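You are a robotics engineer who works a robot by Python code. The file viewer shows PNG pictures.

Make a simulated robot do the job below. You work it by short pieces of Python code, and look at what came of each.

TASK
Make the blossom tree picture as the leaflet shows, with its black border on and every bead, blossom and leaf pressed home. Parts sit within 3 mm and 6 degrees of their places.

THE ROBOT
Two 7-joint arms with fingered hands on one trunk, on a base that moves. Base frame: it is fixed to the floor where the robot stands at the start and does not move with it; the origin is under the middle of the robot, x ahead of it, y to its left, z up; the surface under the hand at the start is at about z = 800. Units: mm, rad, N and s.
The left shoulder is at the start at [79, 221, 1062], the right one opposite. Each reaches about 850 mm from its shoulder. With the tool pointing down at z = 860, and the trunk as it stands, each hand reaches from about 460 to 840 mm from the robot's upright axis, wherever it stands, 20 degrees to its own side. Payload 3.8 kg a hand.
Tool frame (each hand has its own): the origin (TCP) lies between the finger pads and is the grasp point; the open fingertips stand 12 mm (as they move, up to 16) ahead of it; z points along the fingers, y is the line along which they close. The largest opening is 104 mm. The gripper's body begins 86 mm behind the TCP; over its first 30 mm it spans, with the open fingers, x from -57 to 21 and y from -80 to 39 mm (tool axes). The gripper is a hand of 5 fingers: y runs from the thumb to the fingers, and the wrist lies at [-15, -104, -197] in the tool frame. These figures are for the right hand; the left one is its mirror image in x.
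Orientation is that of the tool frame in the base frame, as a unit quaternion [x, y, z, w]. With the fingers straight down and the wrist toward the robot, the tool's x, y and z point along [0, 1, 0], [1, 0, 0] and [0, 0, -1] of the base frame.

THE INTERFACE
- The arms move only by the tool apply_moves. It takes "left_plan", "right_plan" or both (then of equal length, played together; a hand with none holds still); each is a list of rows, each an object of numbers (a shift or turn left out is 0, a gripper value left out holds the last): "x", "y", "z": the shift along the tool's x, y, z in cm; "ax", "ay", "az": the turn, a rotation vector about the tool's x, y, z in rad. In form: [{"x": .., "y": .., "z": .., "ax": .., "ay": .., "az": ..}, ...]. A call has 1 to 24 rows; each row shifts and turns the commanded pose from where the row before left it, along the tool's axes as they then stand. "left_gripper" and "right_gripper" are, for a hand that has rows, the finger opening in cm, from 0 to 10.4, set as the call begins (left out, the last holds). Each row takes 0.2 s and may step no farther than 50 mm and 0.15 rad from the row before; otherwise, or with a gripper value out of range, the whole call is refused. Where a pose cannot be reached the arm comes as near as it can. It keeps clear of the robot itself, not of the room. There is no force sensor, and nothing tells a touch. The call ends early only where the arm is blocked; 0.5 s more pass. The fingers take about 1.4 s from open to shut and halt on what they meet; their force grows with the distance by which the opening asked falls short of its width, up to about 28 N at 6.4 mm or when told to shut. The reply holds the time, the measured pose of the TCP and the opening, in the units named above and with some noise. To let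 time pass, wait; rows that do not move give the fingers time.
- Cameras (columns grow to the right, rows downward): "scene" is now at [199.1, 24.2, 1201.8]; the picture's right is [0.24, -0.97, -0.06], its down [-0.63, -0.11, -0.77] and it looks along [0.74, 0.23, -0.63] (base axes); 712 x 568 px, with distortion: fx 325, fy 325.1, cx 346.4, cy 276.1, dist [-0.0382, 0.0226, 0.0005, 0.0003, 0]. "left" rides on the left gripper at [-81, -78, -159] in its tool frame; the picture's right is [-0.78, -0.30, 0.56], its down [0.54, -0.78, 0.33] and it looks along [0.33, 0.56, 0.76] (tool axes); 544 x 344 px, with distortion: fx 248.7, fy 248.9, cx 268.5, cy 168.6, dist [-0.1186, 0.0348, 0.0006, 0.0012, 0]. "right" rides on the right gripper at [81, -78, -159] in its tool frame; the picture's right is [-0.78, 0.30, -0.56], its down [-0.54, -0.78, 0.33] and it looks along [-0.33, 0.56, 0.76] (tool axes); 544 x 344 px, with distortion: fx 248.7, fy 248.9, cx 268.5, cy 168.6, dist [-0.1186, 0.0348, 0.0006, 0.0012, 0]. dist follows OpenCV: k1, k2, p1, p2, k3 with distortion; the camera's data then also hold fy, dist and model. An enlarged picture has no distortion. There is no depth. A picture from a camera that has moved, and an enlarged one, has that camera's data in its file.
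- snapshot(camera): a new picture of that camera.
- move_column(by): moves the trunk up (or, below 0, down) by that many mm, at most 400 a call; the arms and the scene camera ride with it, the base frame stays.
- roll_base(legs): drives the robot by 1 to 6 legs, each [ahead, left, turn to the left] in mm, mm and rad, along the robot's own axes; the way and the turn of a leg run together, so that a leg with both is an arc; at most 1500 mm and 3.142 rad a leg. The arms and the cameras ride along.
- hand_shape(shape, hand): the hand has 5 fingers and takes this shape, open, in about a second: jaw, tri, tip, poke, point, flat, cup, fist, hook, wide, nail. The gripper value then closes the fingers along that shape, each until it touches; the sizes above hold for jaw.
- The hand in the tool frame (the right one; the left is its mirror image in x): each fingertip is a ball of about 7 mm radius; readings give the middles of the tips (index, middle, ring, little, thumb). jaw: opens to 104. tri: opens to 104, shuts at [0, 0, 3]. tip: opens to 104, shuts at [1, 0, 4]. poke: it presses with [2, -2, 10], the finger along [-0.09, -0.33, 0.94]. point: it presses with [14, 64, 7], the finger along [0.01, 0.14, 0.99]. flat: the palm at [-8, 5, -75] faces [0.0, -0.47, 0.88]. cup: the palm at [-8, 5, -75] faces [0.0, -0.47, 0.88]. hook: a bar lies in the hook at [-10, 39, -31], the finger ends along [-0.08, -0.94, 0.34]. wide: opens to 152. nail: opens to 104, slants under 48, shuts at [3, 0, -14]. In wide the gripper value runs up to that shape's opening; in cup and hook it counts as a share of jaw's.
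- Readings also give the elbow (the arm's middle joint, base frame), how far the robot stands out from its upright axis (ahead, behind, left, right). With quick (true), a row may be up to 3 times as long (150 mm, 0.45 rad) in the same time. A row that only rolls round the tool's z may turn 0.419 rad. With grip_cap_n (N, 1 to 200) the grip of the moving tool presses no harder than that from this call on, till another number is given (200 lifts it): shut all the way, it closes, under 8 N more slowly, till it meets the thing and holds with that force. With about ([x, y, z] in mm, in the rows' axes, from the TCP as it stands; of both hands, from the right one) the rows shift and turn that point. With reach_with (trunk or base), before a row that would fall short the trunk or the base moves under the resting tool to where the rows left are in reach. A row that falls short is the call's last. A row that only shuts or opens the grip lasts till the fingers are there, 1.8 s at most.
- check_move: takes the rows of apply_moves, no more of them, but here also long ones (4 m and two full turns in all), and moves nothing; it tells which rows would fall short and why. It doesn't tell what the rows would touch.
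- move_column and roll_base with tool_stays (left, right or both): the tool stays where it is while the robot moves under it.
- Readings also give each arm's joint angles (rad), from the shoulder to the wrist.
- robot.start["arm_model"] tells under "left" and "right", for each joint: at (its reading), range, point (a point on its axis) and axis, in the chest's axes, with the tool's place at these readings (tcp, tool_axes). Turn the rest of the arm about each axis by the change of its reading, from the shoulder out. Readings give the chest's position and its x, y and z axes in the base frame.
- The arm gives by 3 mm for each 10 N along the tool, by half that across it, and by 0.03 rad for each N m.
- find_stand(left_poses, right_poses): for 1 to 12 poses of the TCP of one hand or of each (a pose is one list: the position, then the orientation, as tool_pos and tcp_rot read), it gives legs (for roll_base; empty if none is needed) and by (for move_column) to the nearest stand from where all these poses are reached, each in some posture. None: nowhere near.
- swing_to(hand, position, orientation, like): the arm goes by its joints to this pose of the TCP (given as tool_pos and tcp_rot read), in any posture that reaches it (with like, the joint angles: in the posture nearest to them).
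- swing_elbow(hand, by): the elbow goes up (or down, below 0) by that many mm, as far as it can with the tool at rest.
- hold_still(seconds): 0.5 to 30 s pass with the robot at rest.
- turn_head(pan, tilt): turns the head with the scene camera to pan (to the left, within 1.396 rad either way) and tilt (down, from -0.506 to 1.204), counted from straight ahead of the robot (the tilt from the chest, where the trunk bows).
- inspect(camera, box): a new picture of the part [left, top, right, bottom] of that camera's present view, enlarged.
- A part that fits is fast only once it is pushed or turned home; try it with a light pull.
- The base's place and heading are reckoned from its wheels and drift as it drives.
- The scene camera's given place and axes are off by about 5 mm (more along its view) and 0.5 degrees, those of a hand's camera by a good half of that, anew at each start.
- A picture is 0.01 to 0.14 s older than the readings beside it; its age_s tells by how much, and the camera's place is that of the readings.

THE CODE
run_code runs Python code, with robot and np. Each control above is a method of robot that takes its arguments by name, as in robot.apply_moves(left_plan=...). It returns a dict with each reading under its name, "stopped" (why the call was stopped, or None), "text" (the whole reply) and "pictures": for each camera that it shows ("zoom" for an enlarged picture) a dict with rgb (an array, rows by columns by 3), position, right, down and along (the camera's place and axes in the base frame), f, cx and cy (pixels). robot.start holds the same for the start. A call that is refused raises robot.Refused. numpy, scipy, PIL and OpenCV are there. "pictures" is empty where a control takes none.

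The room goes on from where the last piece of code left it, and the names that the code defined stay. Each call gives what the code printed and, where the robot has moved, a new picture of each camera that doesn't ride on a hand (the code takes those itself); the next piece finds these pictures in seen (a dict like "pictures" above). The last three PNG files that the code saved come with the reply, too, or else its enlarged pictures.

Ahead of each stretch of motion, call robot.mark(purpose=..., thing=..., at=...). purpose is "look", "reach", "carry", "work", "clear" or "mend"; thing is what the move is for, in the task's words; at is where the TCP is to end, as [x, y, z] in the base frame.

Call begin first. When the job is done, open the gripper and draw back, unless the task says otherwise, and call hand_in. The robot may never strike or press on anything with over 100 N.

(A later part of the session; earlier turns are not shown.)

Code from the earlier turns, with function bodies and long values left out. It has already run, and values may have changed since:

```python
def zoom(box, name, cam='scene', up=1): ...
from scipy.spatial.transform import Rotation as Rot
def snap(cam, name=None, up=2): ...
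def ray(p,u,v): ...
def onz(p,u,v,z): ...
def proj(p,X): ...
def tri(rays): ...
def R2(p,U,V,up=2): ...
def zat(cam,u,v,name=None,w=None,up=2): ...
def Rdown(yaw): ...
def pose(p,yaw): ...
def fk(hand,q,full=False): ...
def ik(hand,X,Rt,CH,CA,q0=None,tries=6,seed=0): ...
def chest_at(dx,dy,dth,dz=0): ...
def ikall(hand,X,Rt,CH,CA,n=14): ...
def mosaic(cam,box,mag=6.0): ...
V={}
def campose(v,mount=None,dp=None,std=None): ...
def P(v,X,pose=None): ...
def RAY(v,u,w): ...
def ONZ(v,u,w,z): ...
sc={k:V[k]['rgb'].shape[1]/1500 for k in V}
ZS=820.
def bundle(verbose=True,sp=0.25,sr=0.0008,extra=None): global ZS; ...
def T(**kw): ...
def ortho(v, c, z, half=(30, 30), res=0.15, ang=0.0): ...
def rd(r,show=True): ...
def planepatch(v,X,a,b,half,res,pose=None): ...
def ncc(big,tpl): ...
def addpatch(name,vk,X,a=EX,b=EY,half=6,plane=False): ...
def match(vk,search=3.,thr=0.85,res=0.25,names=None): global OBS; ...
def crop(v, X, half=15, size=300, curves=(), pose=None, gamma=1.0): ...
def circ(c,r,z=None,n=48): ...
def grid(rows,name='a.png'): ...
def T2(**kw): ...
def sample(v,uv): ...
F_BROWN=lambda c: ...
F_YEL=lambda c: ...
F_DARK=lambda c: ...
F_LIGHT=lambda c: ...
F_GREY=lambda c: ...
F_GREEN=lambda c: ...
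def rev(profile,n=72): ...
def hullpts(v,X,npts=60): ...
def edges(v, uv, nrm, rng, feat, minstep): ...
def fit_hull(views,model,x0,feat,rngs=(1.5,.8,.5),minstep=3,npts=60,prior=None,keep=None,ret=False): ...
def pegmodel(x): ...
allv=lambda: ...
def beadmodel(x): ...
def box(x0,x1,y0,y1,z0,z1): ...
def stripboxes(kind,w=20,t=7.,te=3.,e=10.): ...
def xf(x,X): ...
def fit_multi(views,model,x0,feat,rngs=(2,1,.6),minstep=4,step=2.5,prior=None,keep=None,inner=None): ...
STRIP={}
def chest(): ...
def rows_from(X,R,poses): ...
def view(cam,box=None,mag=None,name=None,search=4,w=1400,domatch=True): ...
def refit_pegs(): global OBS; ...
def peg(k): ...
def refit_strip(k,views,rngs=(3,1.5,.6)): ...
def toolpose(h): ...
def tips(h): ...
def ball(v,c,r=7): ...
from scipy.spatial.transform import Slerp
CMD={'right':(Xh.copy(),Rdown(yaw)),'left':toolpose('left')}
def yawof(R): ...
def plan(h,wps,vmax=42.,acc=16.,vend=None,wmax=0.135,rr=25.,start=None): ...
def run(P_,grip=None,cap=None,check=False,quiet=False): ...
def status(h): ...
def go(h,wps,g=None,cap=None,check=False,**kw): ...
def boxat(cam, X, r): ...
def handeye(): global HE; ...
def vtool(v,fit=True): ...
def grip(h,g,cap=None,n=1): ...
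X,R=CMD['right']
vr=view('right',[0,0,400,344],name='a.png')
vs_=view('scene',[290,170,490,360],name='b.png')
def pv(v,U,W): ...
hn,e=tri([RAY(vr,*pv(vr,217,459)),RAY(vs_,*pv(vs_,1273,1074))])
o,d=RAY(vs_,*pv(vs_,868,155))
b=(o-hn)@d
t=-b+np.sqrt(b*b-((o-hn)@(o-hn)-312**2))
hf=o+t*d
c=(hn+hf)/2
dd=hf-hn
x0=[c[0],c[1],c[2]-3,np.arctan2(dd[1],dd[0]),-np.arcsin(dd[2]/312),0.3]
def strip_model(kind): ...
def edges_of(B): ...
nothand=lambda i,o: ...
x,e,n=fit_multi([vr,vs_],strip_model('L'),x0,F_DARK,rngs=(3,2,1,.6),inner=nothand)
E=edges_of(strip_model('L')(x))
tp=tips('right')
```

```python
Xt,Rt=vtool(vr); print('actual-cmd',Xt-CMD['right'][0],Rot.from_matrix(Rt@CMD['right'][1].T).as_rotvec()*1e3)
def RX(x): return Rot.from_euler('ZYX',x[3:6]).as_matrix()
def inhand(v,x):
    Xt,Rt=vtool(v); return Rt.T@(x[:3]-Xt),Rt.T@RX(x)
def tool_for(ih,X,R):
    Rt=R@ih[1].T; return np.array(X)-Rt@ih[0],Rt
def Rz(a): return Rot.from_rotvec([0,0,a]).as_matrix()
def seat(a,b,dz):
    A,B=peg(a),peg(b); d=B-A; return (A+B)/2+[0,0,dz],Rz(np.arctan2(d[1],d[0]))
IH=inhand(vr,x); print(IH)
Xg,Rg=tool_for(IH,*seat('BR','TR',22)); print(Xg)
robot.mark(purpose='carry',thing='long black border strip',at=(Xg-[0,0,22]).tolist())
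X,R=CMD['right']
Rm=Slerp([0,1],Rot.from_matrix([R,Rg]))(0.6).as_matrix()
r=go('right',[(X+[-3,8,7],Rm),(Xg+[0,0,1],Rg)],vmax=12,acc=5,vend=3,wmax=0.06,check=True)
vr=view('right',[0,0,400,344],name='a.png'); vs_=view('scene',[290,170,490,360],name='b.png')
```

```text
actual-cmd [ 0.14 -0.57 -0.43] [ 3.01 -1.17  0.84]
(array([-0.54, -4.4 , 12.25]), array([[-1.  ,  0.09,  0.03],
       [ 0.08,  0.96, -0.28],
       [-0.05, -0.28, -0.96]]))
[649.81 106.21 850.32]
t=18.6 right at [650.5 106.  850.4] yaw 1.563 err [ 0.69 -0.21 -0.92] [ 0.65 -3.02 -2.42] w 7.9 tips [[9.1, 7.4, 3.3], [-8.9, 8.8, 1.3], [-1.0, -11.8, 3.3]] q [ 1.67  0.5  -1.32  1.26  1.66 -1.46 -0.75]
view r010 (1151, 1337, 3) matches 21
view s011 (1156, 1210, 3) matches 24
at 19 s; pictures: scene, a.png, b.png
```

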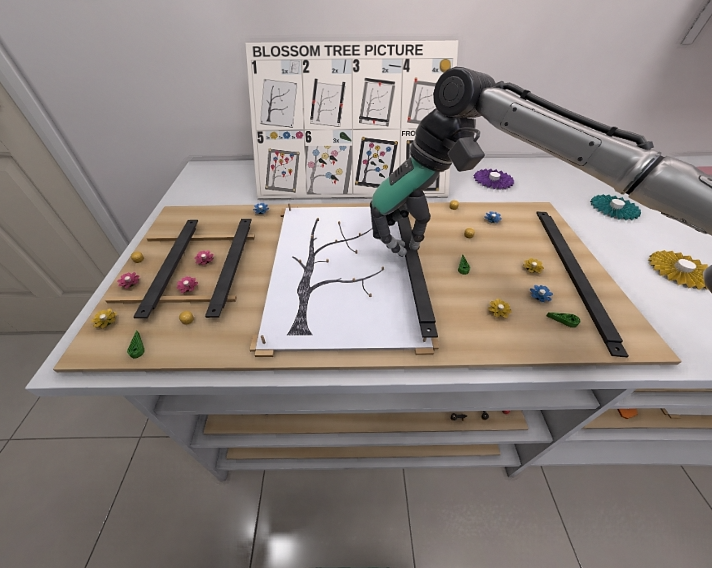

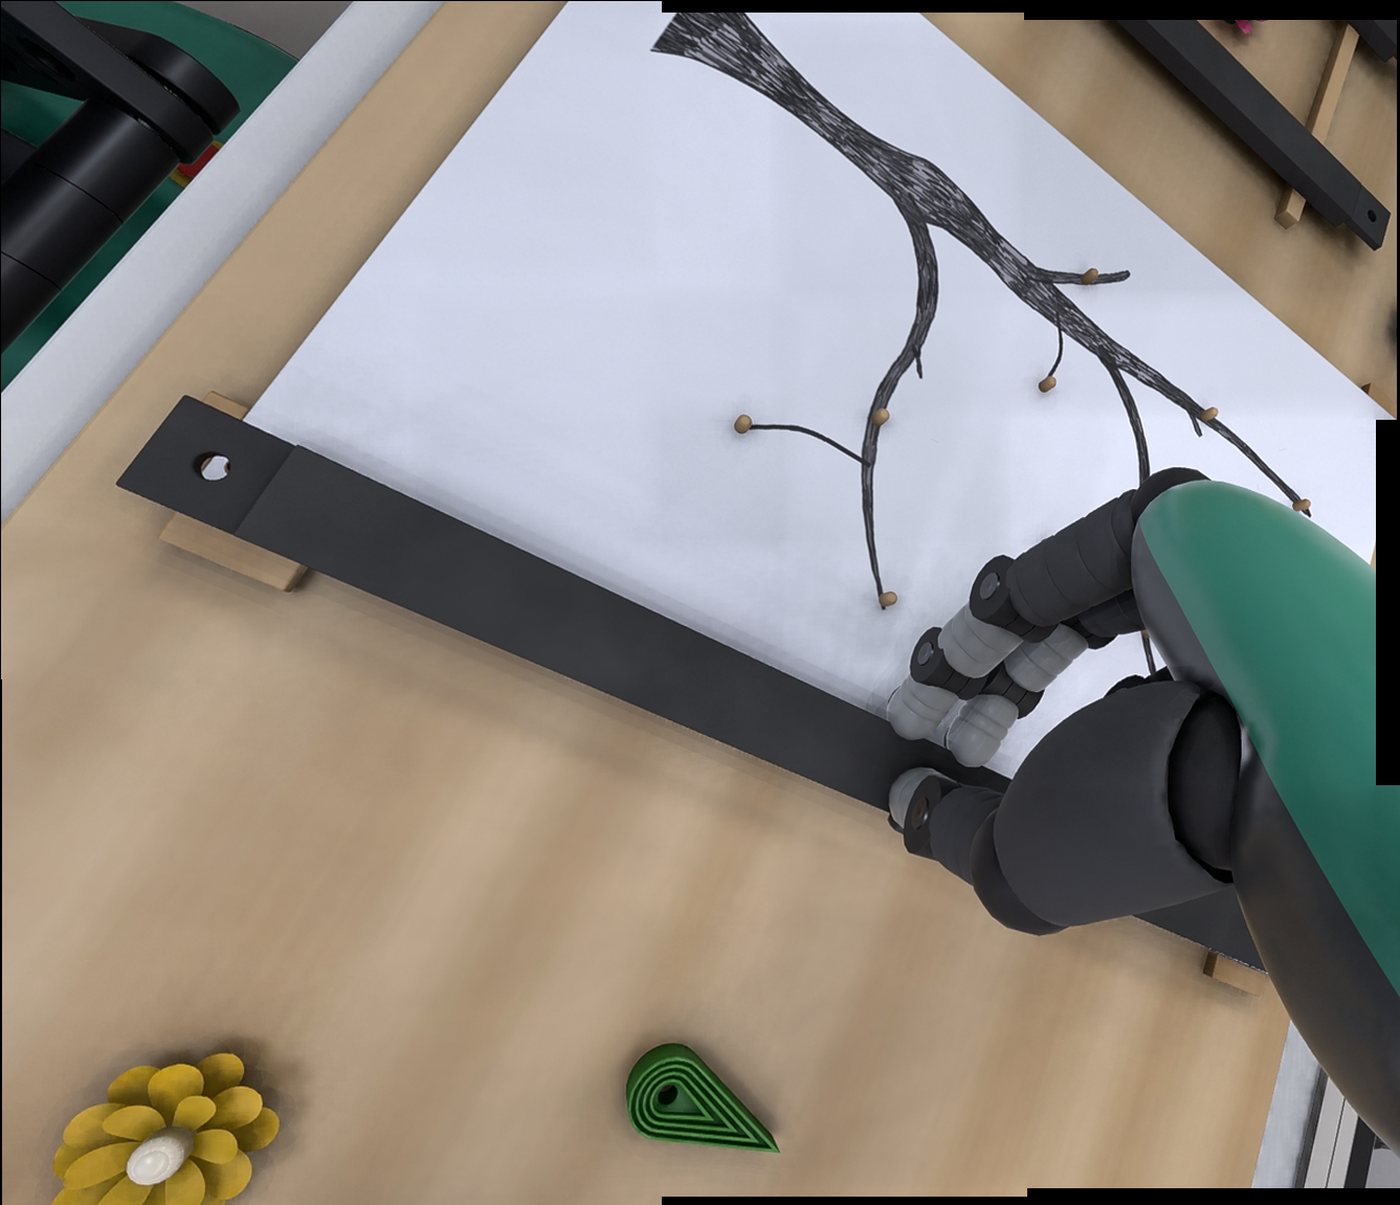

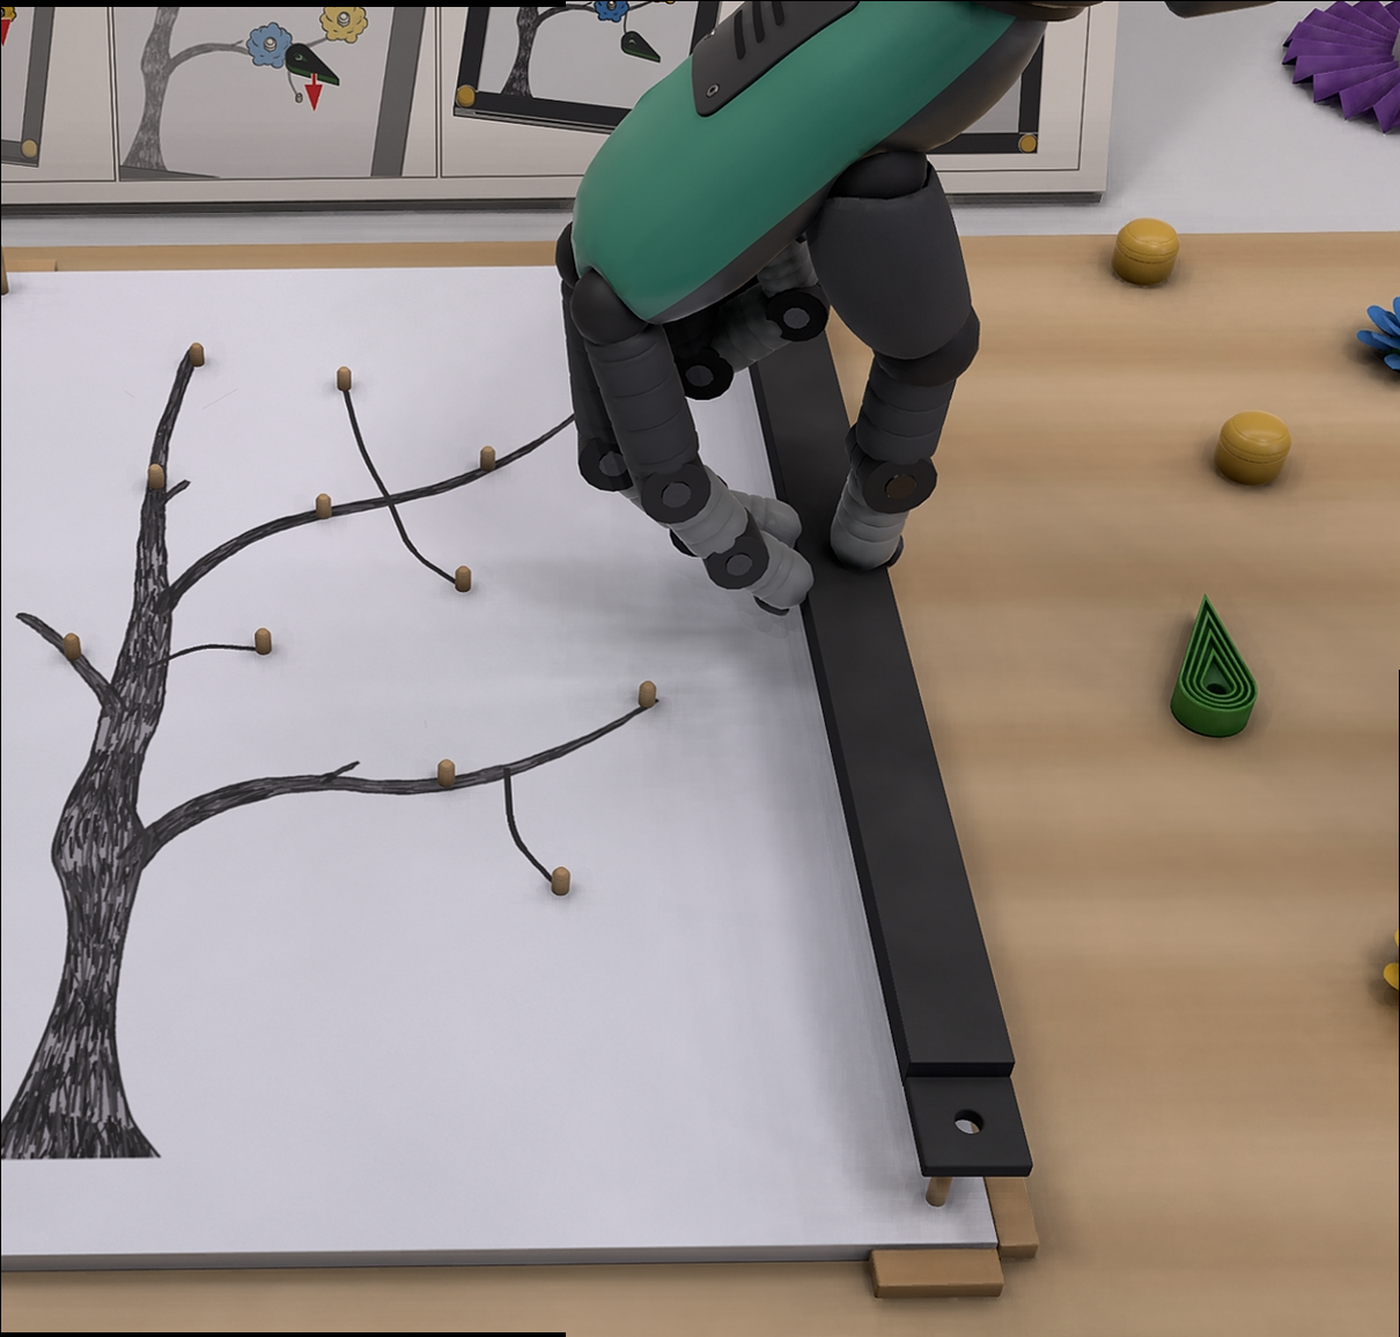

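```python
def pose2x(X,R): return np.r_[X,Rot.from_matrix(R).as_euler('ZYX')]
def strip_now(kind,vh,views,IH,a,b,name='a.png',rngs=(3,1.5,.8,.5)):
    Xt,Rt=vtool(vh); x0=pose2x(Xt+Rt@IH[0],Rt@IH[1])
    x,e,n=fit_multi(views,strip_model(kind),x0,F_DARK,rngs=rngs,inner=nothand)
    h=156 if kind=='L' else 107.5; z0=0 if kind=='L' else 4.1
    Hs=xf(x,np.array([[-h,0,z0],[h,0,z0]]))
    print('strip',x[:3],x[3:].round(4).tolist(),round(e,3),n); print(' hole-peg',a,Hs[0]-peg(a),b,Hs[1]-peg(b))
    hh=vh['cam']; print(' actual-cmd',Xt-CMD[hh][0],Rot.from_matrix(Rt@CMD[hh][1].T).as_rotvec()*1e3)
    if name:
        E=edges_of(strip_model(kind)(x))+[xf(x,circ([s*h,0,z0+3],2.65)) for s in(-1,1)]+[(circ(peg(k)+[0,0,z],2),(0,255,0)) for k in(a,b) for z in(0,14.7)]
        grid([[crop(v,X,25,420,E,gamma=.6)[0] for X in (Hs[0]-[0,0,5],x[:3],Hs[1]-[0,0,5])] for v in views],name)
    return x
bundle(2)
x=strip_now('L',vr,[vr,vs_],IH,'BR','TR'); IH2=inhand(vr,x); print(IH2[0]-IH[0],Rot.from_matrix(IH2[1]@IH[1].T).as_rotvec()*1e3)
```

```text
scene [ 2.84 -2.27  7.17  2.    6.54 -2.26] +- [0.6  1.33 1.28 0.73 0.36 0.58]
left [ 1.79 -1.13  2.52  0.84 -0.86  1.21] +- [1.39 1.13 1.54 0.92 0.62 0.84]
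right [ 2.95  0.12 -6.53 -0.79 -3.36 -2.18] +- [1.08 0.76 1.38 0.34 0.37 0.44]
ZS 817.67 +- 0.29 cross [700.6  206.22 817.67] [0.42 0.34 0.29] {0: array([0.42, 1.7 , 0.3 ])}
   s011 (0.05, 24) [-0.12 -0.13  0.15 -0.07 -0.03  0.04]
   s1 (0.11, 91) [ 0.12 -0.09 -0.01  0.03  0.07  0.04]
strip [649.98  97.66 839.99] [0.083, -0.0056, 0.0304] 0.031 [132, 54, 0, 154, 56, 0]
 hole-peg BR [ 0.77 -2.04 21.45] TR [-0.7   0.2  23.18]
 actual-cmd [ 0.27 -0.71 -0.72] [-1.86 -2.14 -1.16]
[ 0.24 -0.09  0.15] [-32.39  -3.31  -9.27]
at 19 s; pictures: a.png
```

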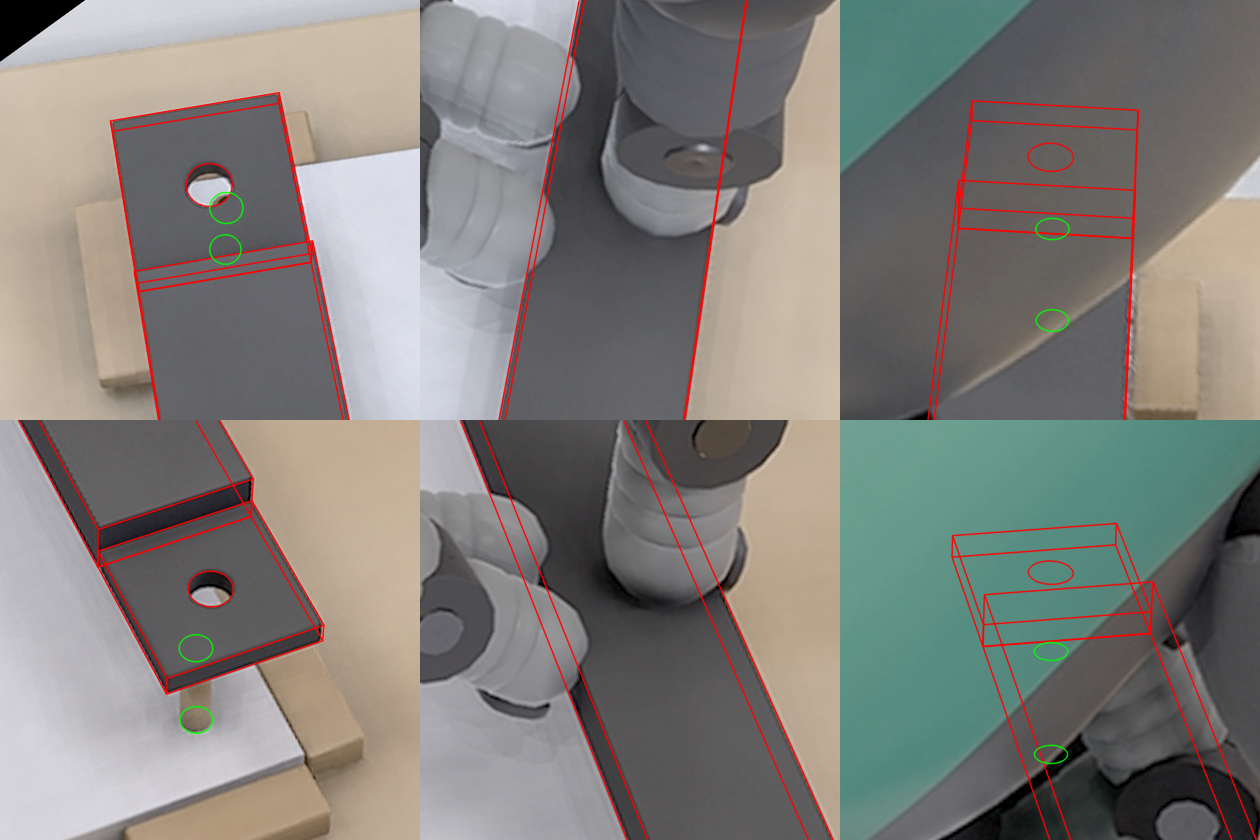

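```python
def HL(kind): return (np.linalg.norm(peg('TR')-peg('BR'))+np.linalg.norm(peg('TL')-peg('BL')))/4 if kind=='L' else (np.linalg.norm(peg('TR')-peg('TL'))+np.linalg.norm(peg('BR')-peg('BL')))/4
print(HL('L'),HL('S'))
def stripboxes(kind,w=20,t=7.,te=3.,e=10.):
    h=HL(kind); z0,z1=(0,te) if kind=='L' else (t-te,t)
    return [box(-h+10.3,h-10.3,-w/2,w/2,0,t),box(-h-e,-h+10.3,-w/2,w/2,z0,z1),box(h-10.3,h+e,-w/2,w/2,z0,z1)]
def strip_now(kind,vh,views,IH,a,b,name='a.png',rngs=(3,1.5,.8,.5)):
    Xt,Rt=vtool(vh); x0=pose2x(Xt+Rt@IH[0],Rt@IH[1])
    x,e,n=fit_multi(views,strip_model(kind),x0,F_DARK,rngs=rngs,inner=nothand)
    h=HL(kind); z0=0 if kind=='L' else 4.1
    Hs=xf(x,np.array([[-h,0,z0],[h,0,z0]]))
    print('strip',x[:3],x[3:].round(4).tolist(),round(e,3),n); print(' hole-peg',a,Hs[0]-peg(a),b,Hs[1]-peg(b))
    hh=vh['cam']; print(' actual-cmd',Xt-CMD[hh][0],Rot.from_matrix(Rt@CMD[hh][1].T).as_rotvec()*1e3)
    if name:
        E=edges_of(strip_model(kind)(x))+[xf(x,circ([s*h,0,z0+3],2.65)) for s in(-1,1)]+[(circ(peg(k)+[0,0,z],2),(0,255,0)) for k in(a,b) for z in(0,14.7)]
        grid([[crop(v,X,25,420,E,gamma=.6)[0] for X in (Hs[0]-[0,0,5],x[:3],Hs[1]-[0,0,5])] for v in views],name)
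    return x
def corrected(h,Xo,Ro,Xn,Rn):
    X,R=CMD[h]; dR=Rn@Ro.T; return np.array(Xn)+dR@(X-Xo),dR@R
x=strip_now('L',vr,[vr,vs_],IH2,'BR','TR',name=None); IH=inhand(vr,x)
Xs,Rs=seat('BR','TR',17.8)
Rs=Rs@Rot.from_rotvec([0.02,0,0]).as_matrix()
r=go('right',[corrected('right',x[:3],RX(x),Xs,Rs)],vmax=3,acc=3,vend=2,wmax=0.03)
vr=view('right',[0,0,400,300]); vs_=view('scene',[290,200,490,360]); bundle(False)
x=strip_now('L',vr,[vr,vs_],IH,'BR','TR'); IH2=inhand(vr,x); print(IH2[0]-IH[0],Rot.from_matrix(IH2[1]@IH[1].T).as_rotvec()*1e3)
```

```text
156.5824999070629 107.75244465245555
strip [650.56  97.7  839.96] [0.083, -0.0054, 0.0303] 0.029 [133, 53, 0, 154, 54, 0]
 hole-peg BR [ 0.77 -2.04 21.45] TR [ 0.46  0.29 23.13]
 actual-cmd [ 0.27 -0.71 -0.72] [-1.86 -2.14 -1.16]
t=19.5 right at [649.8 107.  847.4] yaw 1.558 err [ 0.49 -0.21  0.66] [ 3.07  3.5  -2.47] w 7.9 tips [[9.1, 7.4, 3.3], [-8.9, 8.8, 1.3], [-1.0, -11.8, 3.3]] q [ 1.67  0.5  -1.32  1.25  1.66 -1.46 -0.74]
view r012 (1011, 1334, 3) matches 21
view s013 (974, 1209, 3) matches 22
strip [649.38  98.75 835.67] [0.0743, 0.006, 0.0241] 0.032 [134, 42, 0, 159, 57, 0]
 hole-peg BR [-0.42  0.22 19.11] TR [-0.55  0.18 17.23]
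 actual-cmd [-0.54 -0.29 -1.16] [ 2.02  2.42 -1.65]
[-0.27 -0.48 -0.58] [0.33 1.85 0.2 ]
at 20 s; pictures: scene, a.png
```

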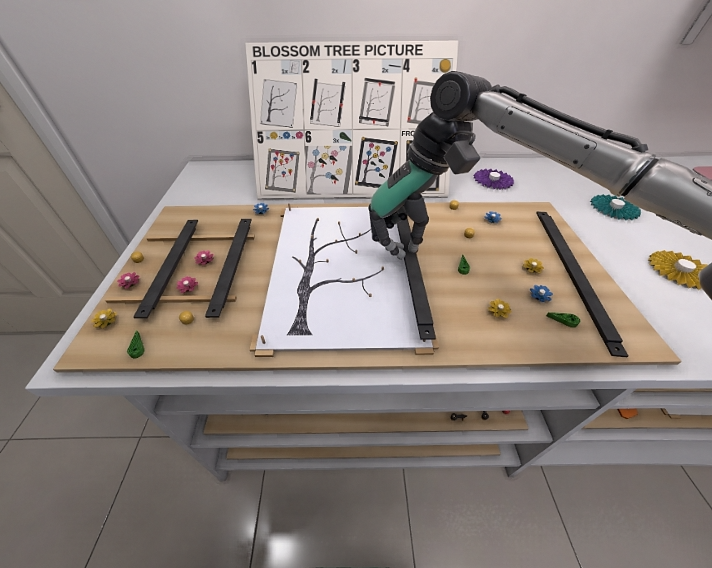

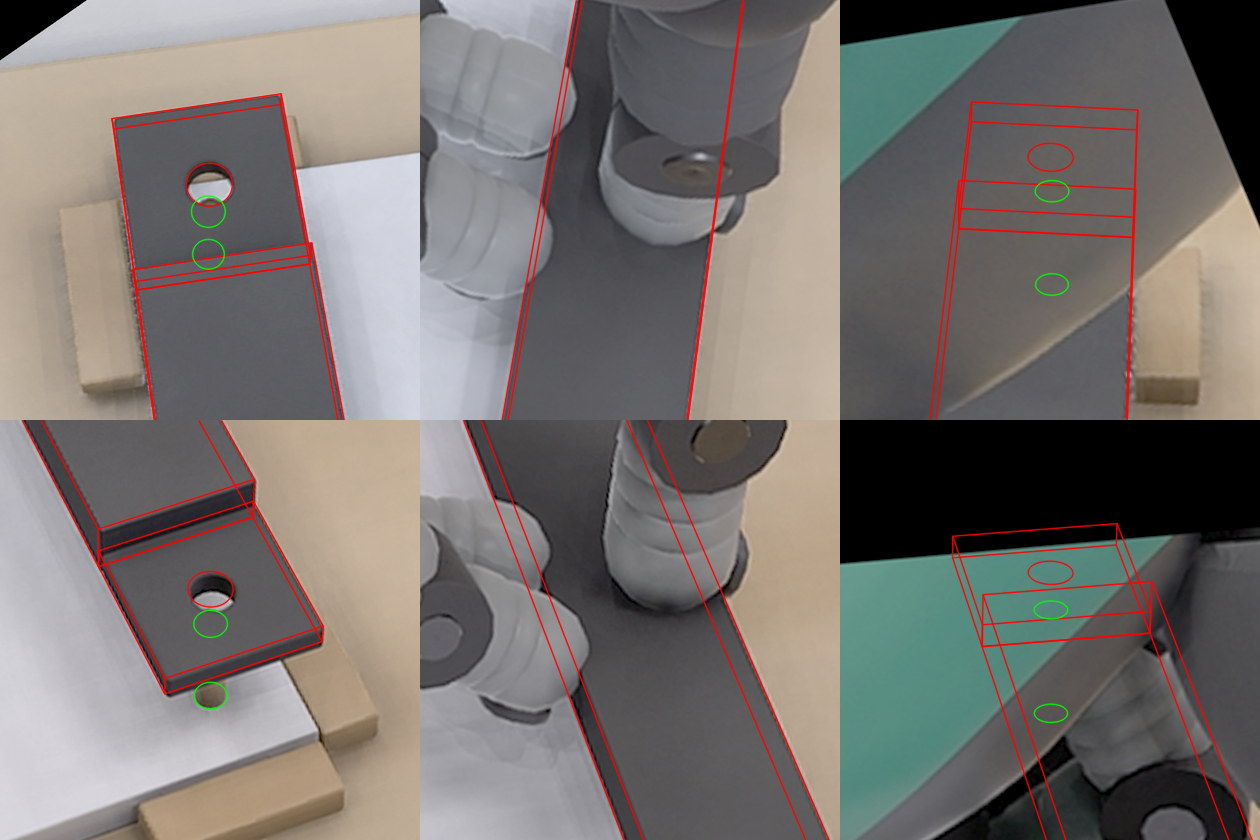

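```python
IH=IH2
X,R=CMD['right']
r=go('right',[(X+[0.3,-0.15,-2],None),(X+[0.3,-0.15,-17.3],None)],vmax=3.5,acc=2.5,vend=2.5,rr=1)
vr=view('right',[0,0,400,300]); vs_=view('scene',[290,200,490,360]); bundle(False)
x=strip_now('L',vr,[vr,vs_],IH,'BR','TR')
```

```text
t=21.0 right at [649.4 107.1 830.4] yaw 1.556 err [-0.21  0.04  0.96] [ 3.04  3.21 -4.45] w 7.7 tips [[9.1, 7.4, 3.3], [-8.9, 8.8, 1.3], [-1.0, -11.8, 3.3]] q [ 1.64  0.49 -1.33  1.24  1.64 -1.44 -0.75]
view r014 (1011, 1334, 3) matches 19
view s015 (974, 1209, 3) matches 22
strip [650.2   98.69 818.34] [0.0784, 0.0, 0.0422] 0.038 [136, 53, 0, 157, 52, 0]
 hole-peg BR [ 0.41 -0.48  0.8 ] TR [0.2  0.65 0.79]
 actual-cmd [ 0.19 -0.39 -0.08] [ 2.96  0.56 -1.88]
at 21 s; pictures: scene, a.png
```

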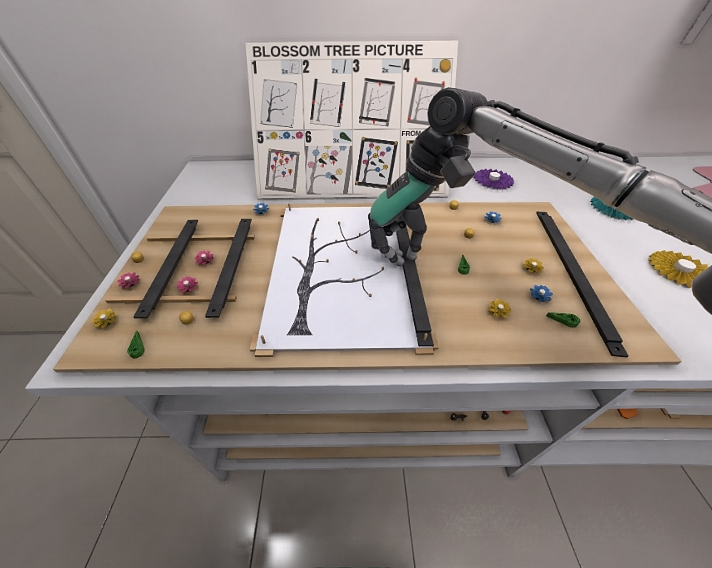

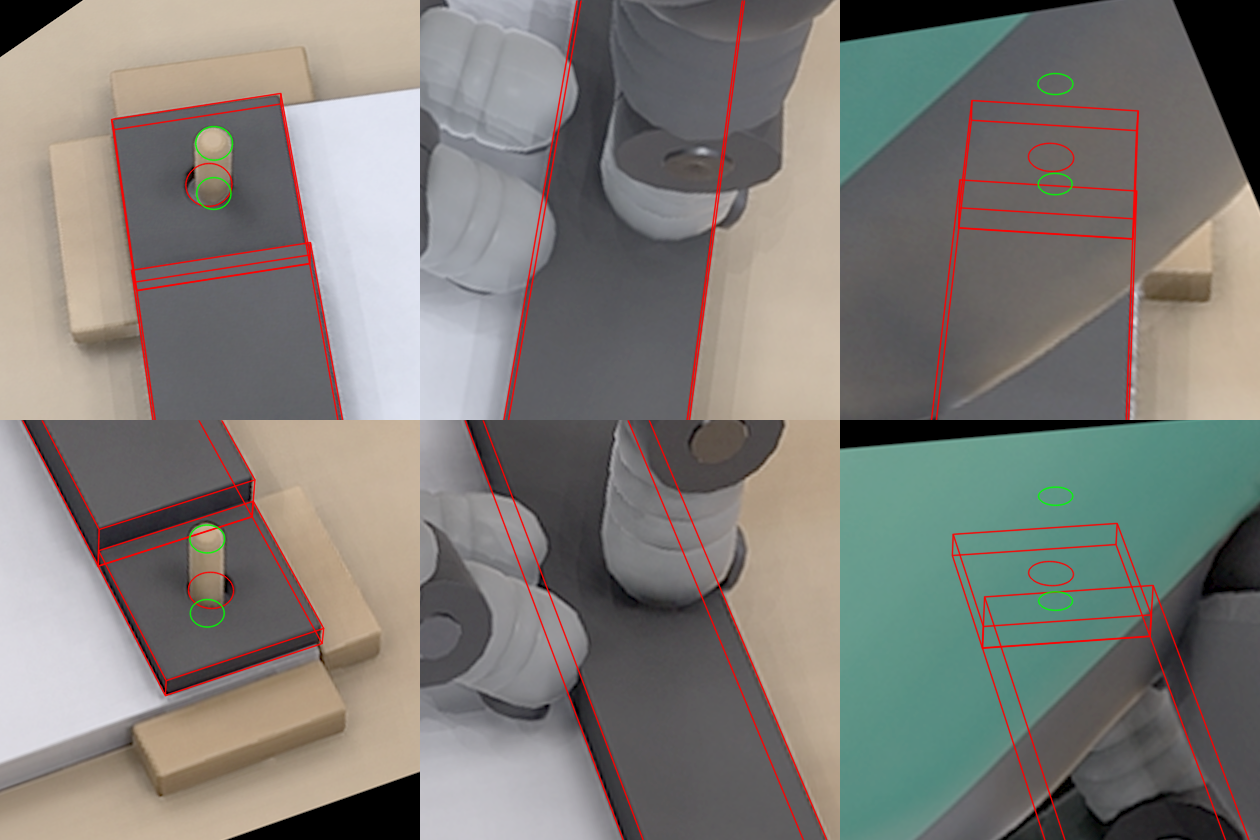

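```python
refit_strip('L2',allv(),rngs=(1.5,.6))
x=STRIP['L2']; ZB=ZS-5.3
X,R=CMD['right']
robot.mark(purpose='clear',thing='long black border strip',at=(X+[0,0,30]).tolist())
r=run({'right':[(X+[0,0,0.3],R),(X+[0,0,2],R),(X+[0,0,5],R)]},{'right':30})
Rg=Rz(x[3])@Rot.from_rotvec([0.04,0,0]).as_matrix()@Rdown(np.pi/2)
Xg=np.array([x[0],x[1],822.0])
robot.mark(purpose='reach',thing='second long black border strip',at=Xg.tolist())
r=go('right',[(X+[0,-3,42],R),(Xg+[0,0,48],Rg),(Xg+[0,0,10],Rg),(Xg,Rg)],vend=2.5,acc=12,rr=[25,30,2],check=True)
vr=view('right',[0,0,400,344],name='a.png'); vs_=view('scene',[290,170,490,360],name='b.png')
```

```text
L2 [ 653.62 -177.33  811.56] [-0.0454, 0.0009, 0.0] [19.85  7.79  3.48 10.08] 0.038 1012
t=22.7 right at [648.8 106.8 836.2] yaw 1.556 err [-0.81 -0.26  1.76] [ 5.02  3.19 -4.49] w 31.2 tips [[9.2, 25.0, 3.5], [-8.0, 24.0, 5.5], [-0.3, -23.3, 3.1]] q [ 1.65  0.49 -1.32  1.24  1.64 -1.45 -0.75]
t=25.8 right at [ 652.9 -178.8  824.9] yaw 1.527 err [-0.72 -1.47  2.9 ] [ 1.83 -7.16  1.29] w 30.9 tips [[9.3, 21.6, 4.0], [-8.9, 22.8, 4.2], [-0.3, -23.3, 3.1]] q [ 1.46  1.   -1.1   1.02  2.01 -1.55 -1.49]
view r016 (1151, 1337, 3) matches 11
view s017 (1156, 1210, 3) matches 27
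at 26 s; pictures: scene, a.png, b.png
```

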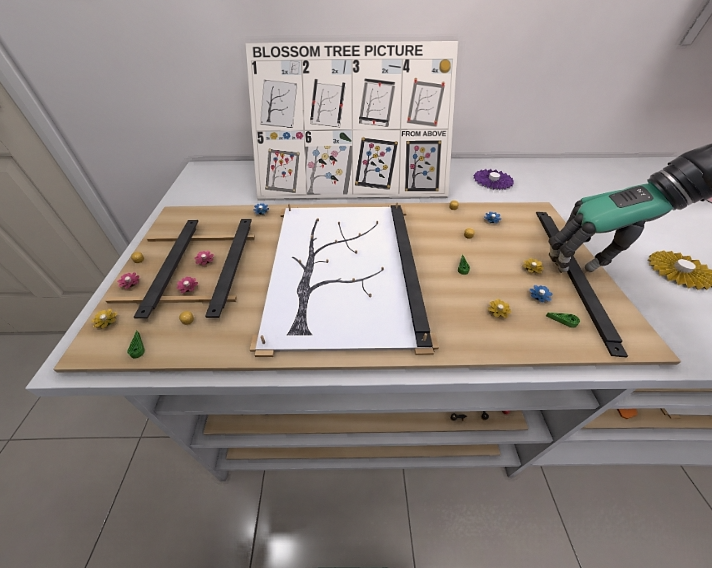

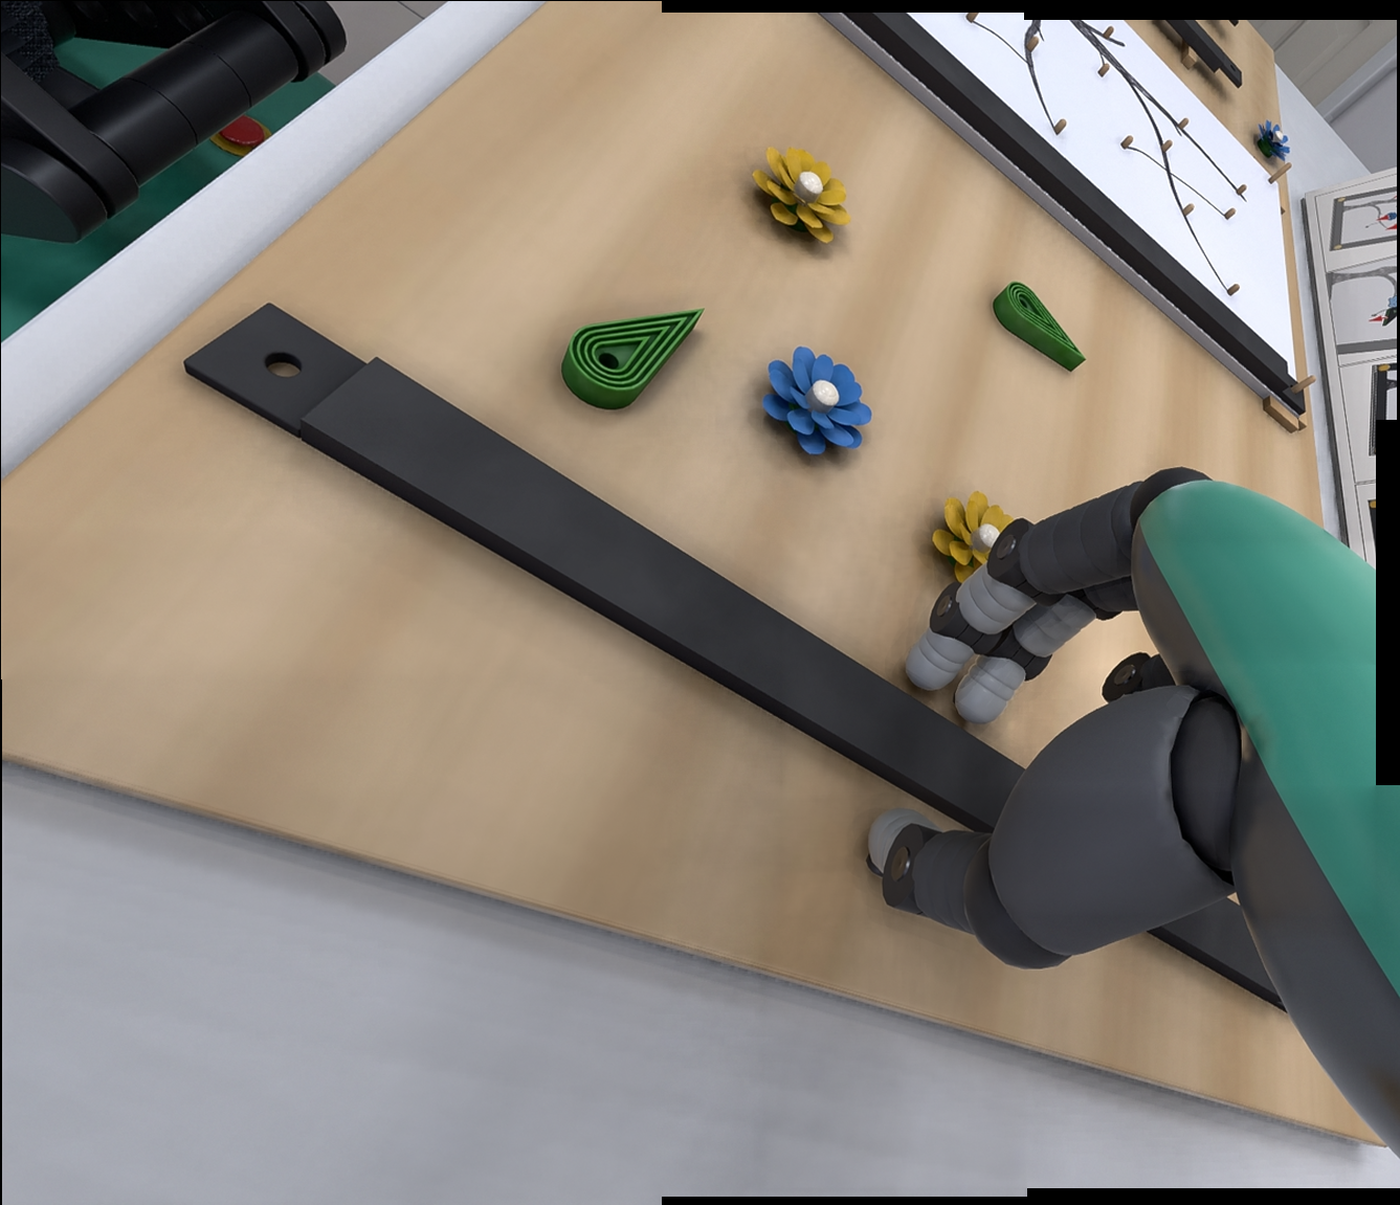

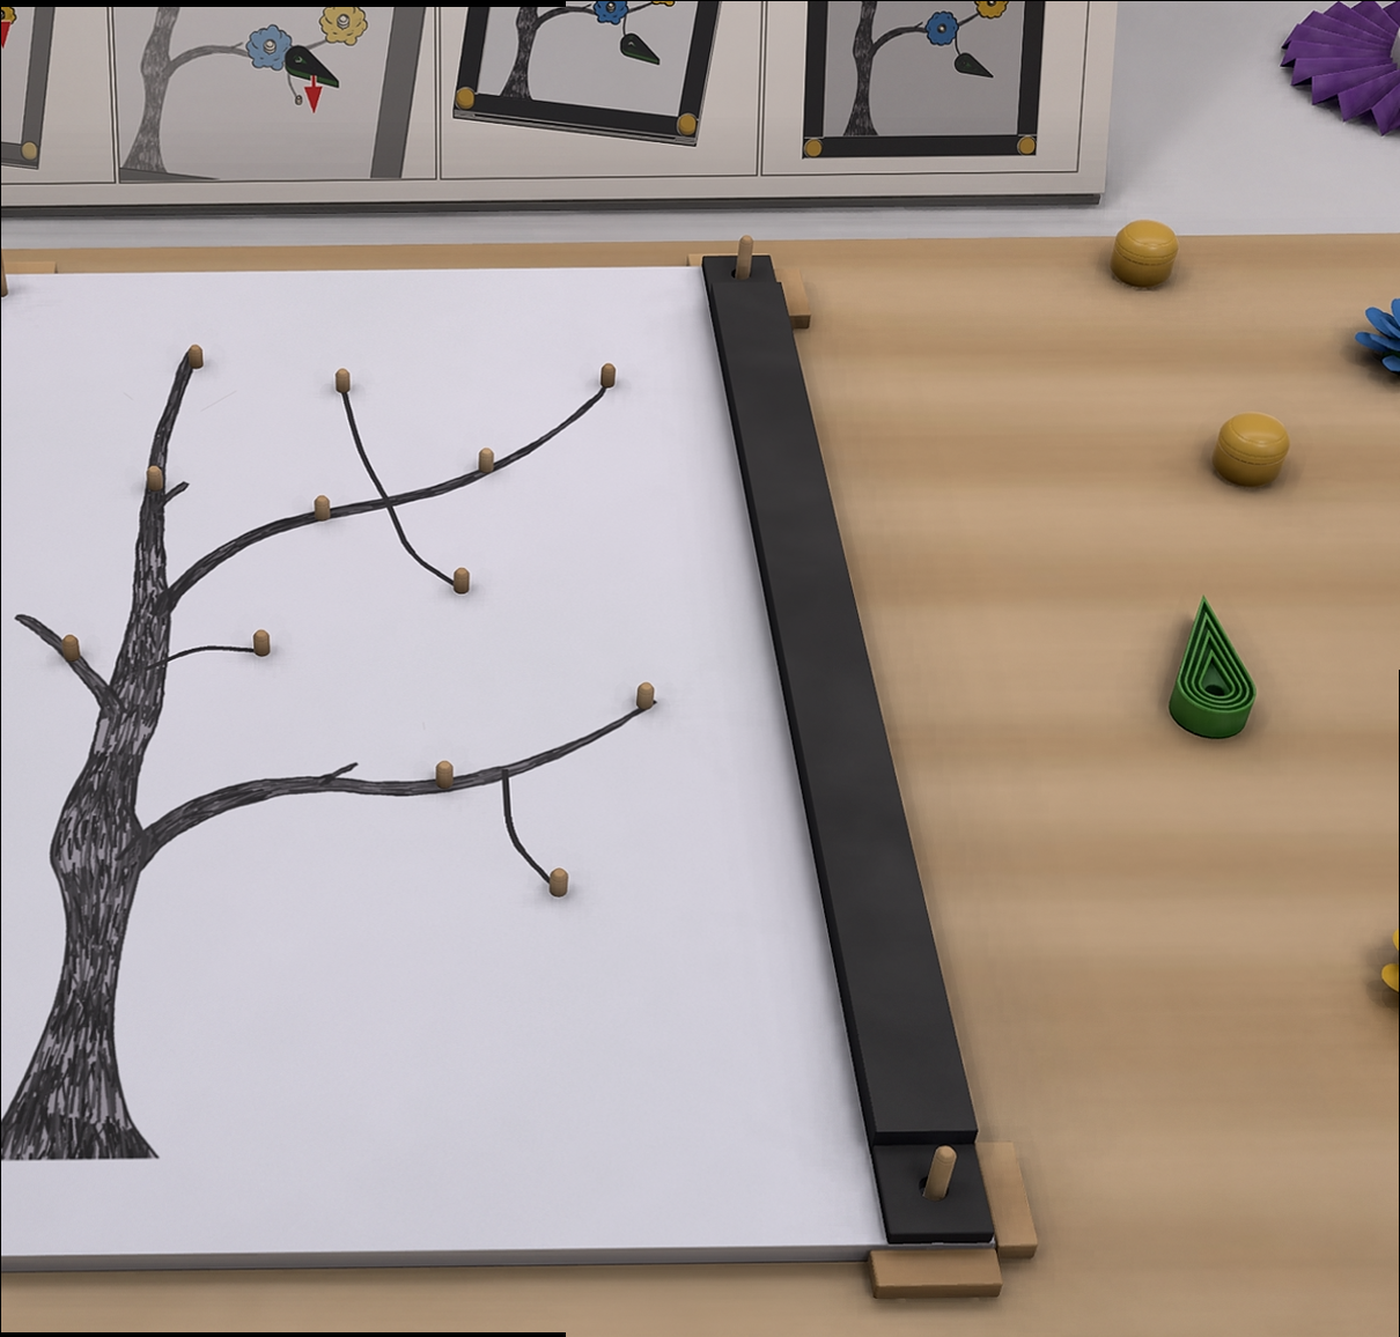

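```python
bundle(False); Xt,Rt=vtool(vr); print('actual-cmd',Xt-CMD['right'][0],Rot.from_matrix(Rt@CMD['right'][1].T).as_rotvec()*1e3)
x,e,n=fit_multi([vr,V['s0'],V['s1']],strip_model('L'),STRIP['L2'][:6],F_DARK,rngs=(2,1,.6),inner=nothand); print(x,inhand(vr,x))
X,R=CMD['right']
r=run({'right':[(X+[0,0.8,0.3],R)]},{'right':0},cap=6)
vr2=view('right',[0,0,400,344]); vs_=view('scene',[520,190,660,370],domatch=False)
x2,e,n=fit_multi([vr2,vs_],strip_model('L'),x,F_DARK,rngs=(4,2,1,.6),inner=nothand); print(x2,e,inhand(vr2,x2))
tp=tips('right'); E=edges_of(strip_model('L')(x2))
grid([[crop(v,x2[:3]+[0,0,8],30,600,E+[(ball(v,t),(0,255,0)) for t in tp[[0,1,4]]],gamma=.6)[0] for v in (vr2,vs_)]],'a.png')
```

```text
actual-cmd [-0.66 -0.88  1.39] [-0.21 -5.82  0.63]
[ 653.16 -177.02  812.46   -0.04    0.     -0.02] (array([-0.09,  0.76, 10.97]), array([[-1.  ,  0.  , -0.01],
       [-0.  ,  1.  ,  0.06],
       [ 0.01,  0.06, -1.  ]]))
t=27.1 right at [ 653.4 -178.3  823.8] yaw 1.527 err [-0.22 -1.77  1.5 ] [ 1.83 -7.16  1.29] w 13.7 tips [[8.8, 11.9, 5.1], [-7.8, 12.1, 4.0], [0.2, -19.2, 2.9]] q [ 1.45  1.   -1.1   1.02  2.   -1.55 -1.49]
view r018 (1151, 1337, 3) matches 11
view s019 (1106, 859, 3) matches 0
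[ 652.51 -180.82  813.07   -0.05    0.     -0.03] 0.04237341031332348 (array([ 0.39, -5.14,  9.9 ]), array([[-1.  , -0.  , -0.01],
       [-0.  ,  1.  ,  0.07],
       [ 0.01,  0.07, -1.  ]]))
at 27 s; pictures: scene, a.png
```

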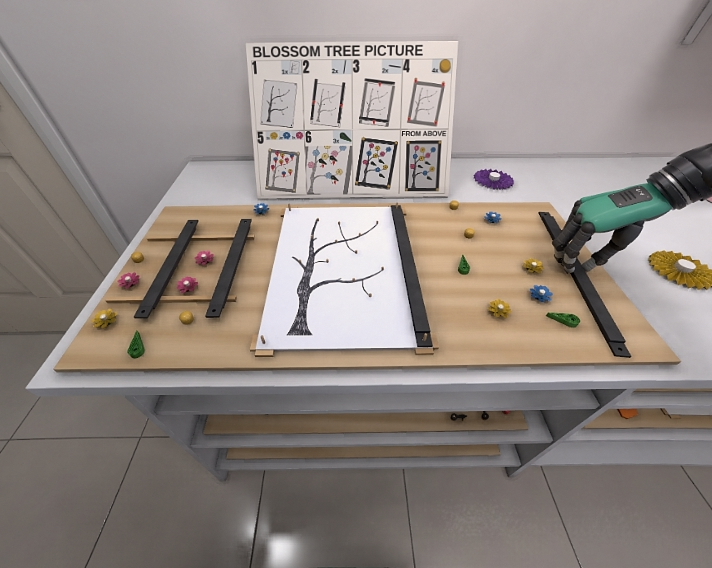

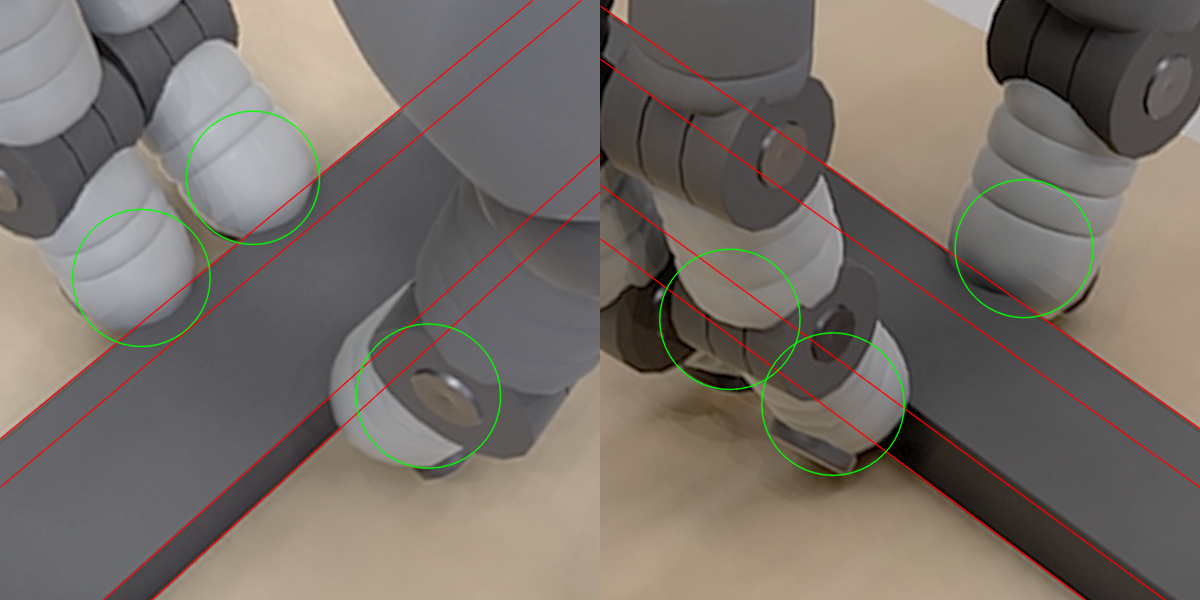

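```python
IH=inhand(vr2,x2)
Xg,Rg=tool_for(IH,*seat('BL','TL',22))
robot.mark(purpose='carry',thing='second long black border strip',at=(Xg-[0,0,22]).tolist())
X,R=CMD['right']
r=go('right',[(X+[0,0,14],None)],vmax=6,acc=4,vend=6)
vr=view('right',[0,0,400,344]); vs_=view('scene',[520,190,660,370],domatch=False)
def held_strip(kind,vh,views,IH,name='a.png'):
    Xt,Rt=vtool(vh); x,e,n=fit_multi(views,strip_model(kind),pose2x(Xt+Rt@IH[0],Rt@IH[1]),F_DARK,rngs=(6,4,2,1,.6),inner=nothand)
    print('strip',x[:3],x[3:].round(4).tolist(),round(e,3),n); I2=inhand(vh,x); print(' in hand',I2[0],'change',I2[0]-IH[0],Rot.from_matrix(I2[1]@IH[1].T).as_rotvec()*1e3)
    tp=tips(vh['cam']); E=edges_of(strip_model(kind)(x)); Hs=xf(x,np.array([[-HL(kind),0,0],[0,0,8],[HL(kind),0,0]]))
    grid([[crop(v,X,25,420,E+[(ball(v,t),(0,255,0)) for t in tp[[0,1,4]]],gamma=.6)[0] for X in Hs] for v in views],name)
    return x,I2
x,IH=held_strip('L',vr,[vr,vs_],IH)
```

```text
t=28.2 right at [ 654.1 -177.7  837.4] yaw 1.527 err [ 0.48 -1.17  1.1 ] [ 1.88 -5.16  1.33] w 12.4 tips [[8.2, 9.4, 4.0], [-9.0, 12.1, 5.1], [-0.1, -14.7, 2.1]] q [ 1.47  1.01 -1.09  1.03  2.   -1.57 -1.47]
view r020 (1151, 1337, 3) matches 16
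view s021 (1106, 859, 3) matches 0
strip [ 653.41 -179.78  823.38] [-0.0688, 0.0083, -0.3292] 0.072 [95, 30, 18, 179, 55, 49]
 in hand [ 0.28 -2.86 12.45] change [-0.1   2.28  2.55] [298.61   7.87  19.48]
at 28 s; pictures: scene, a.png
```

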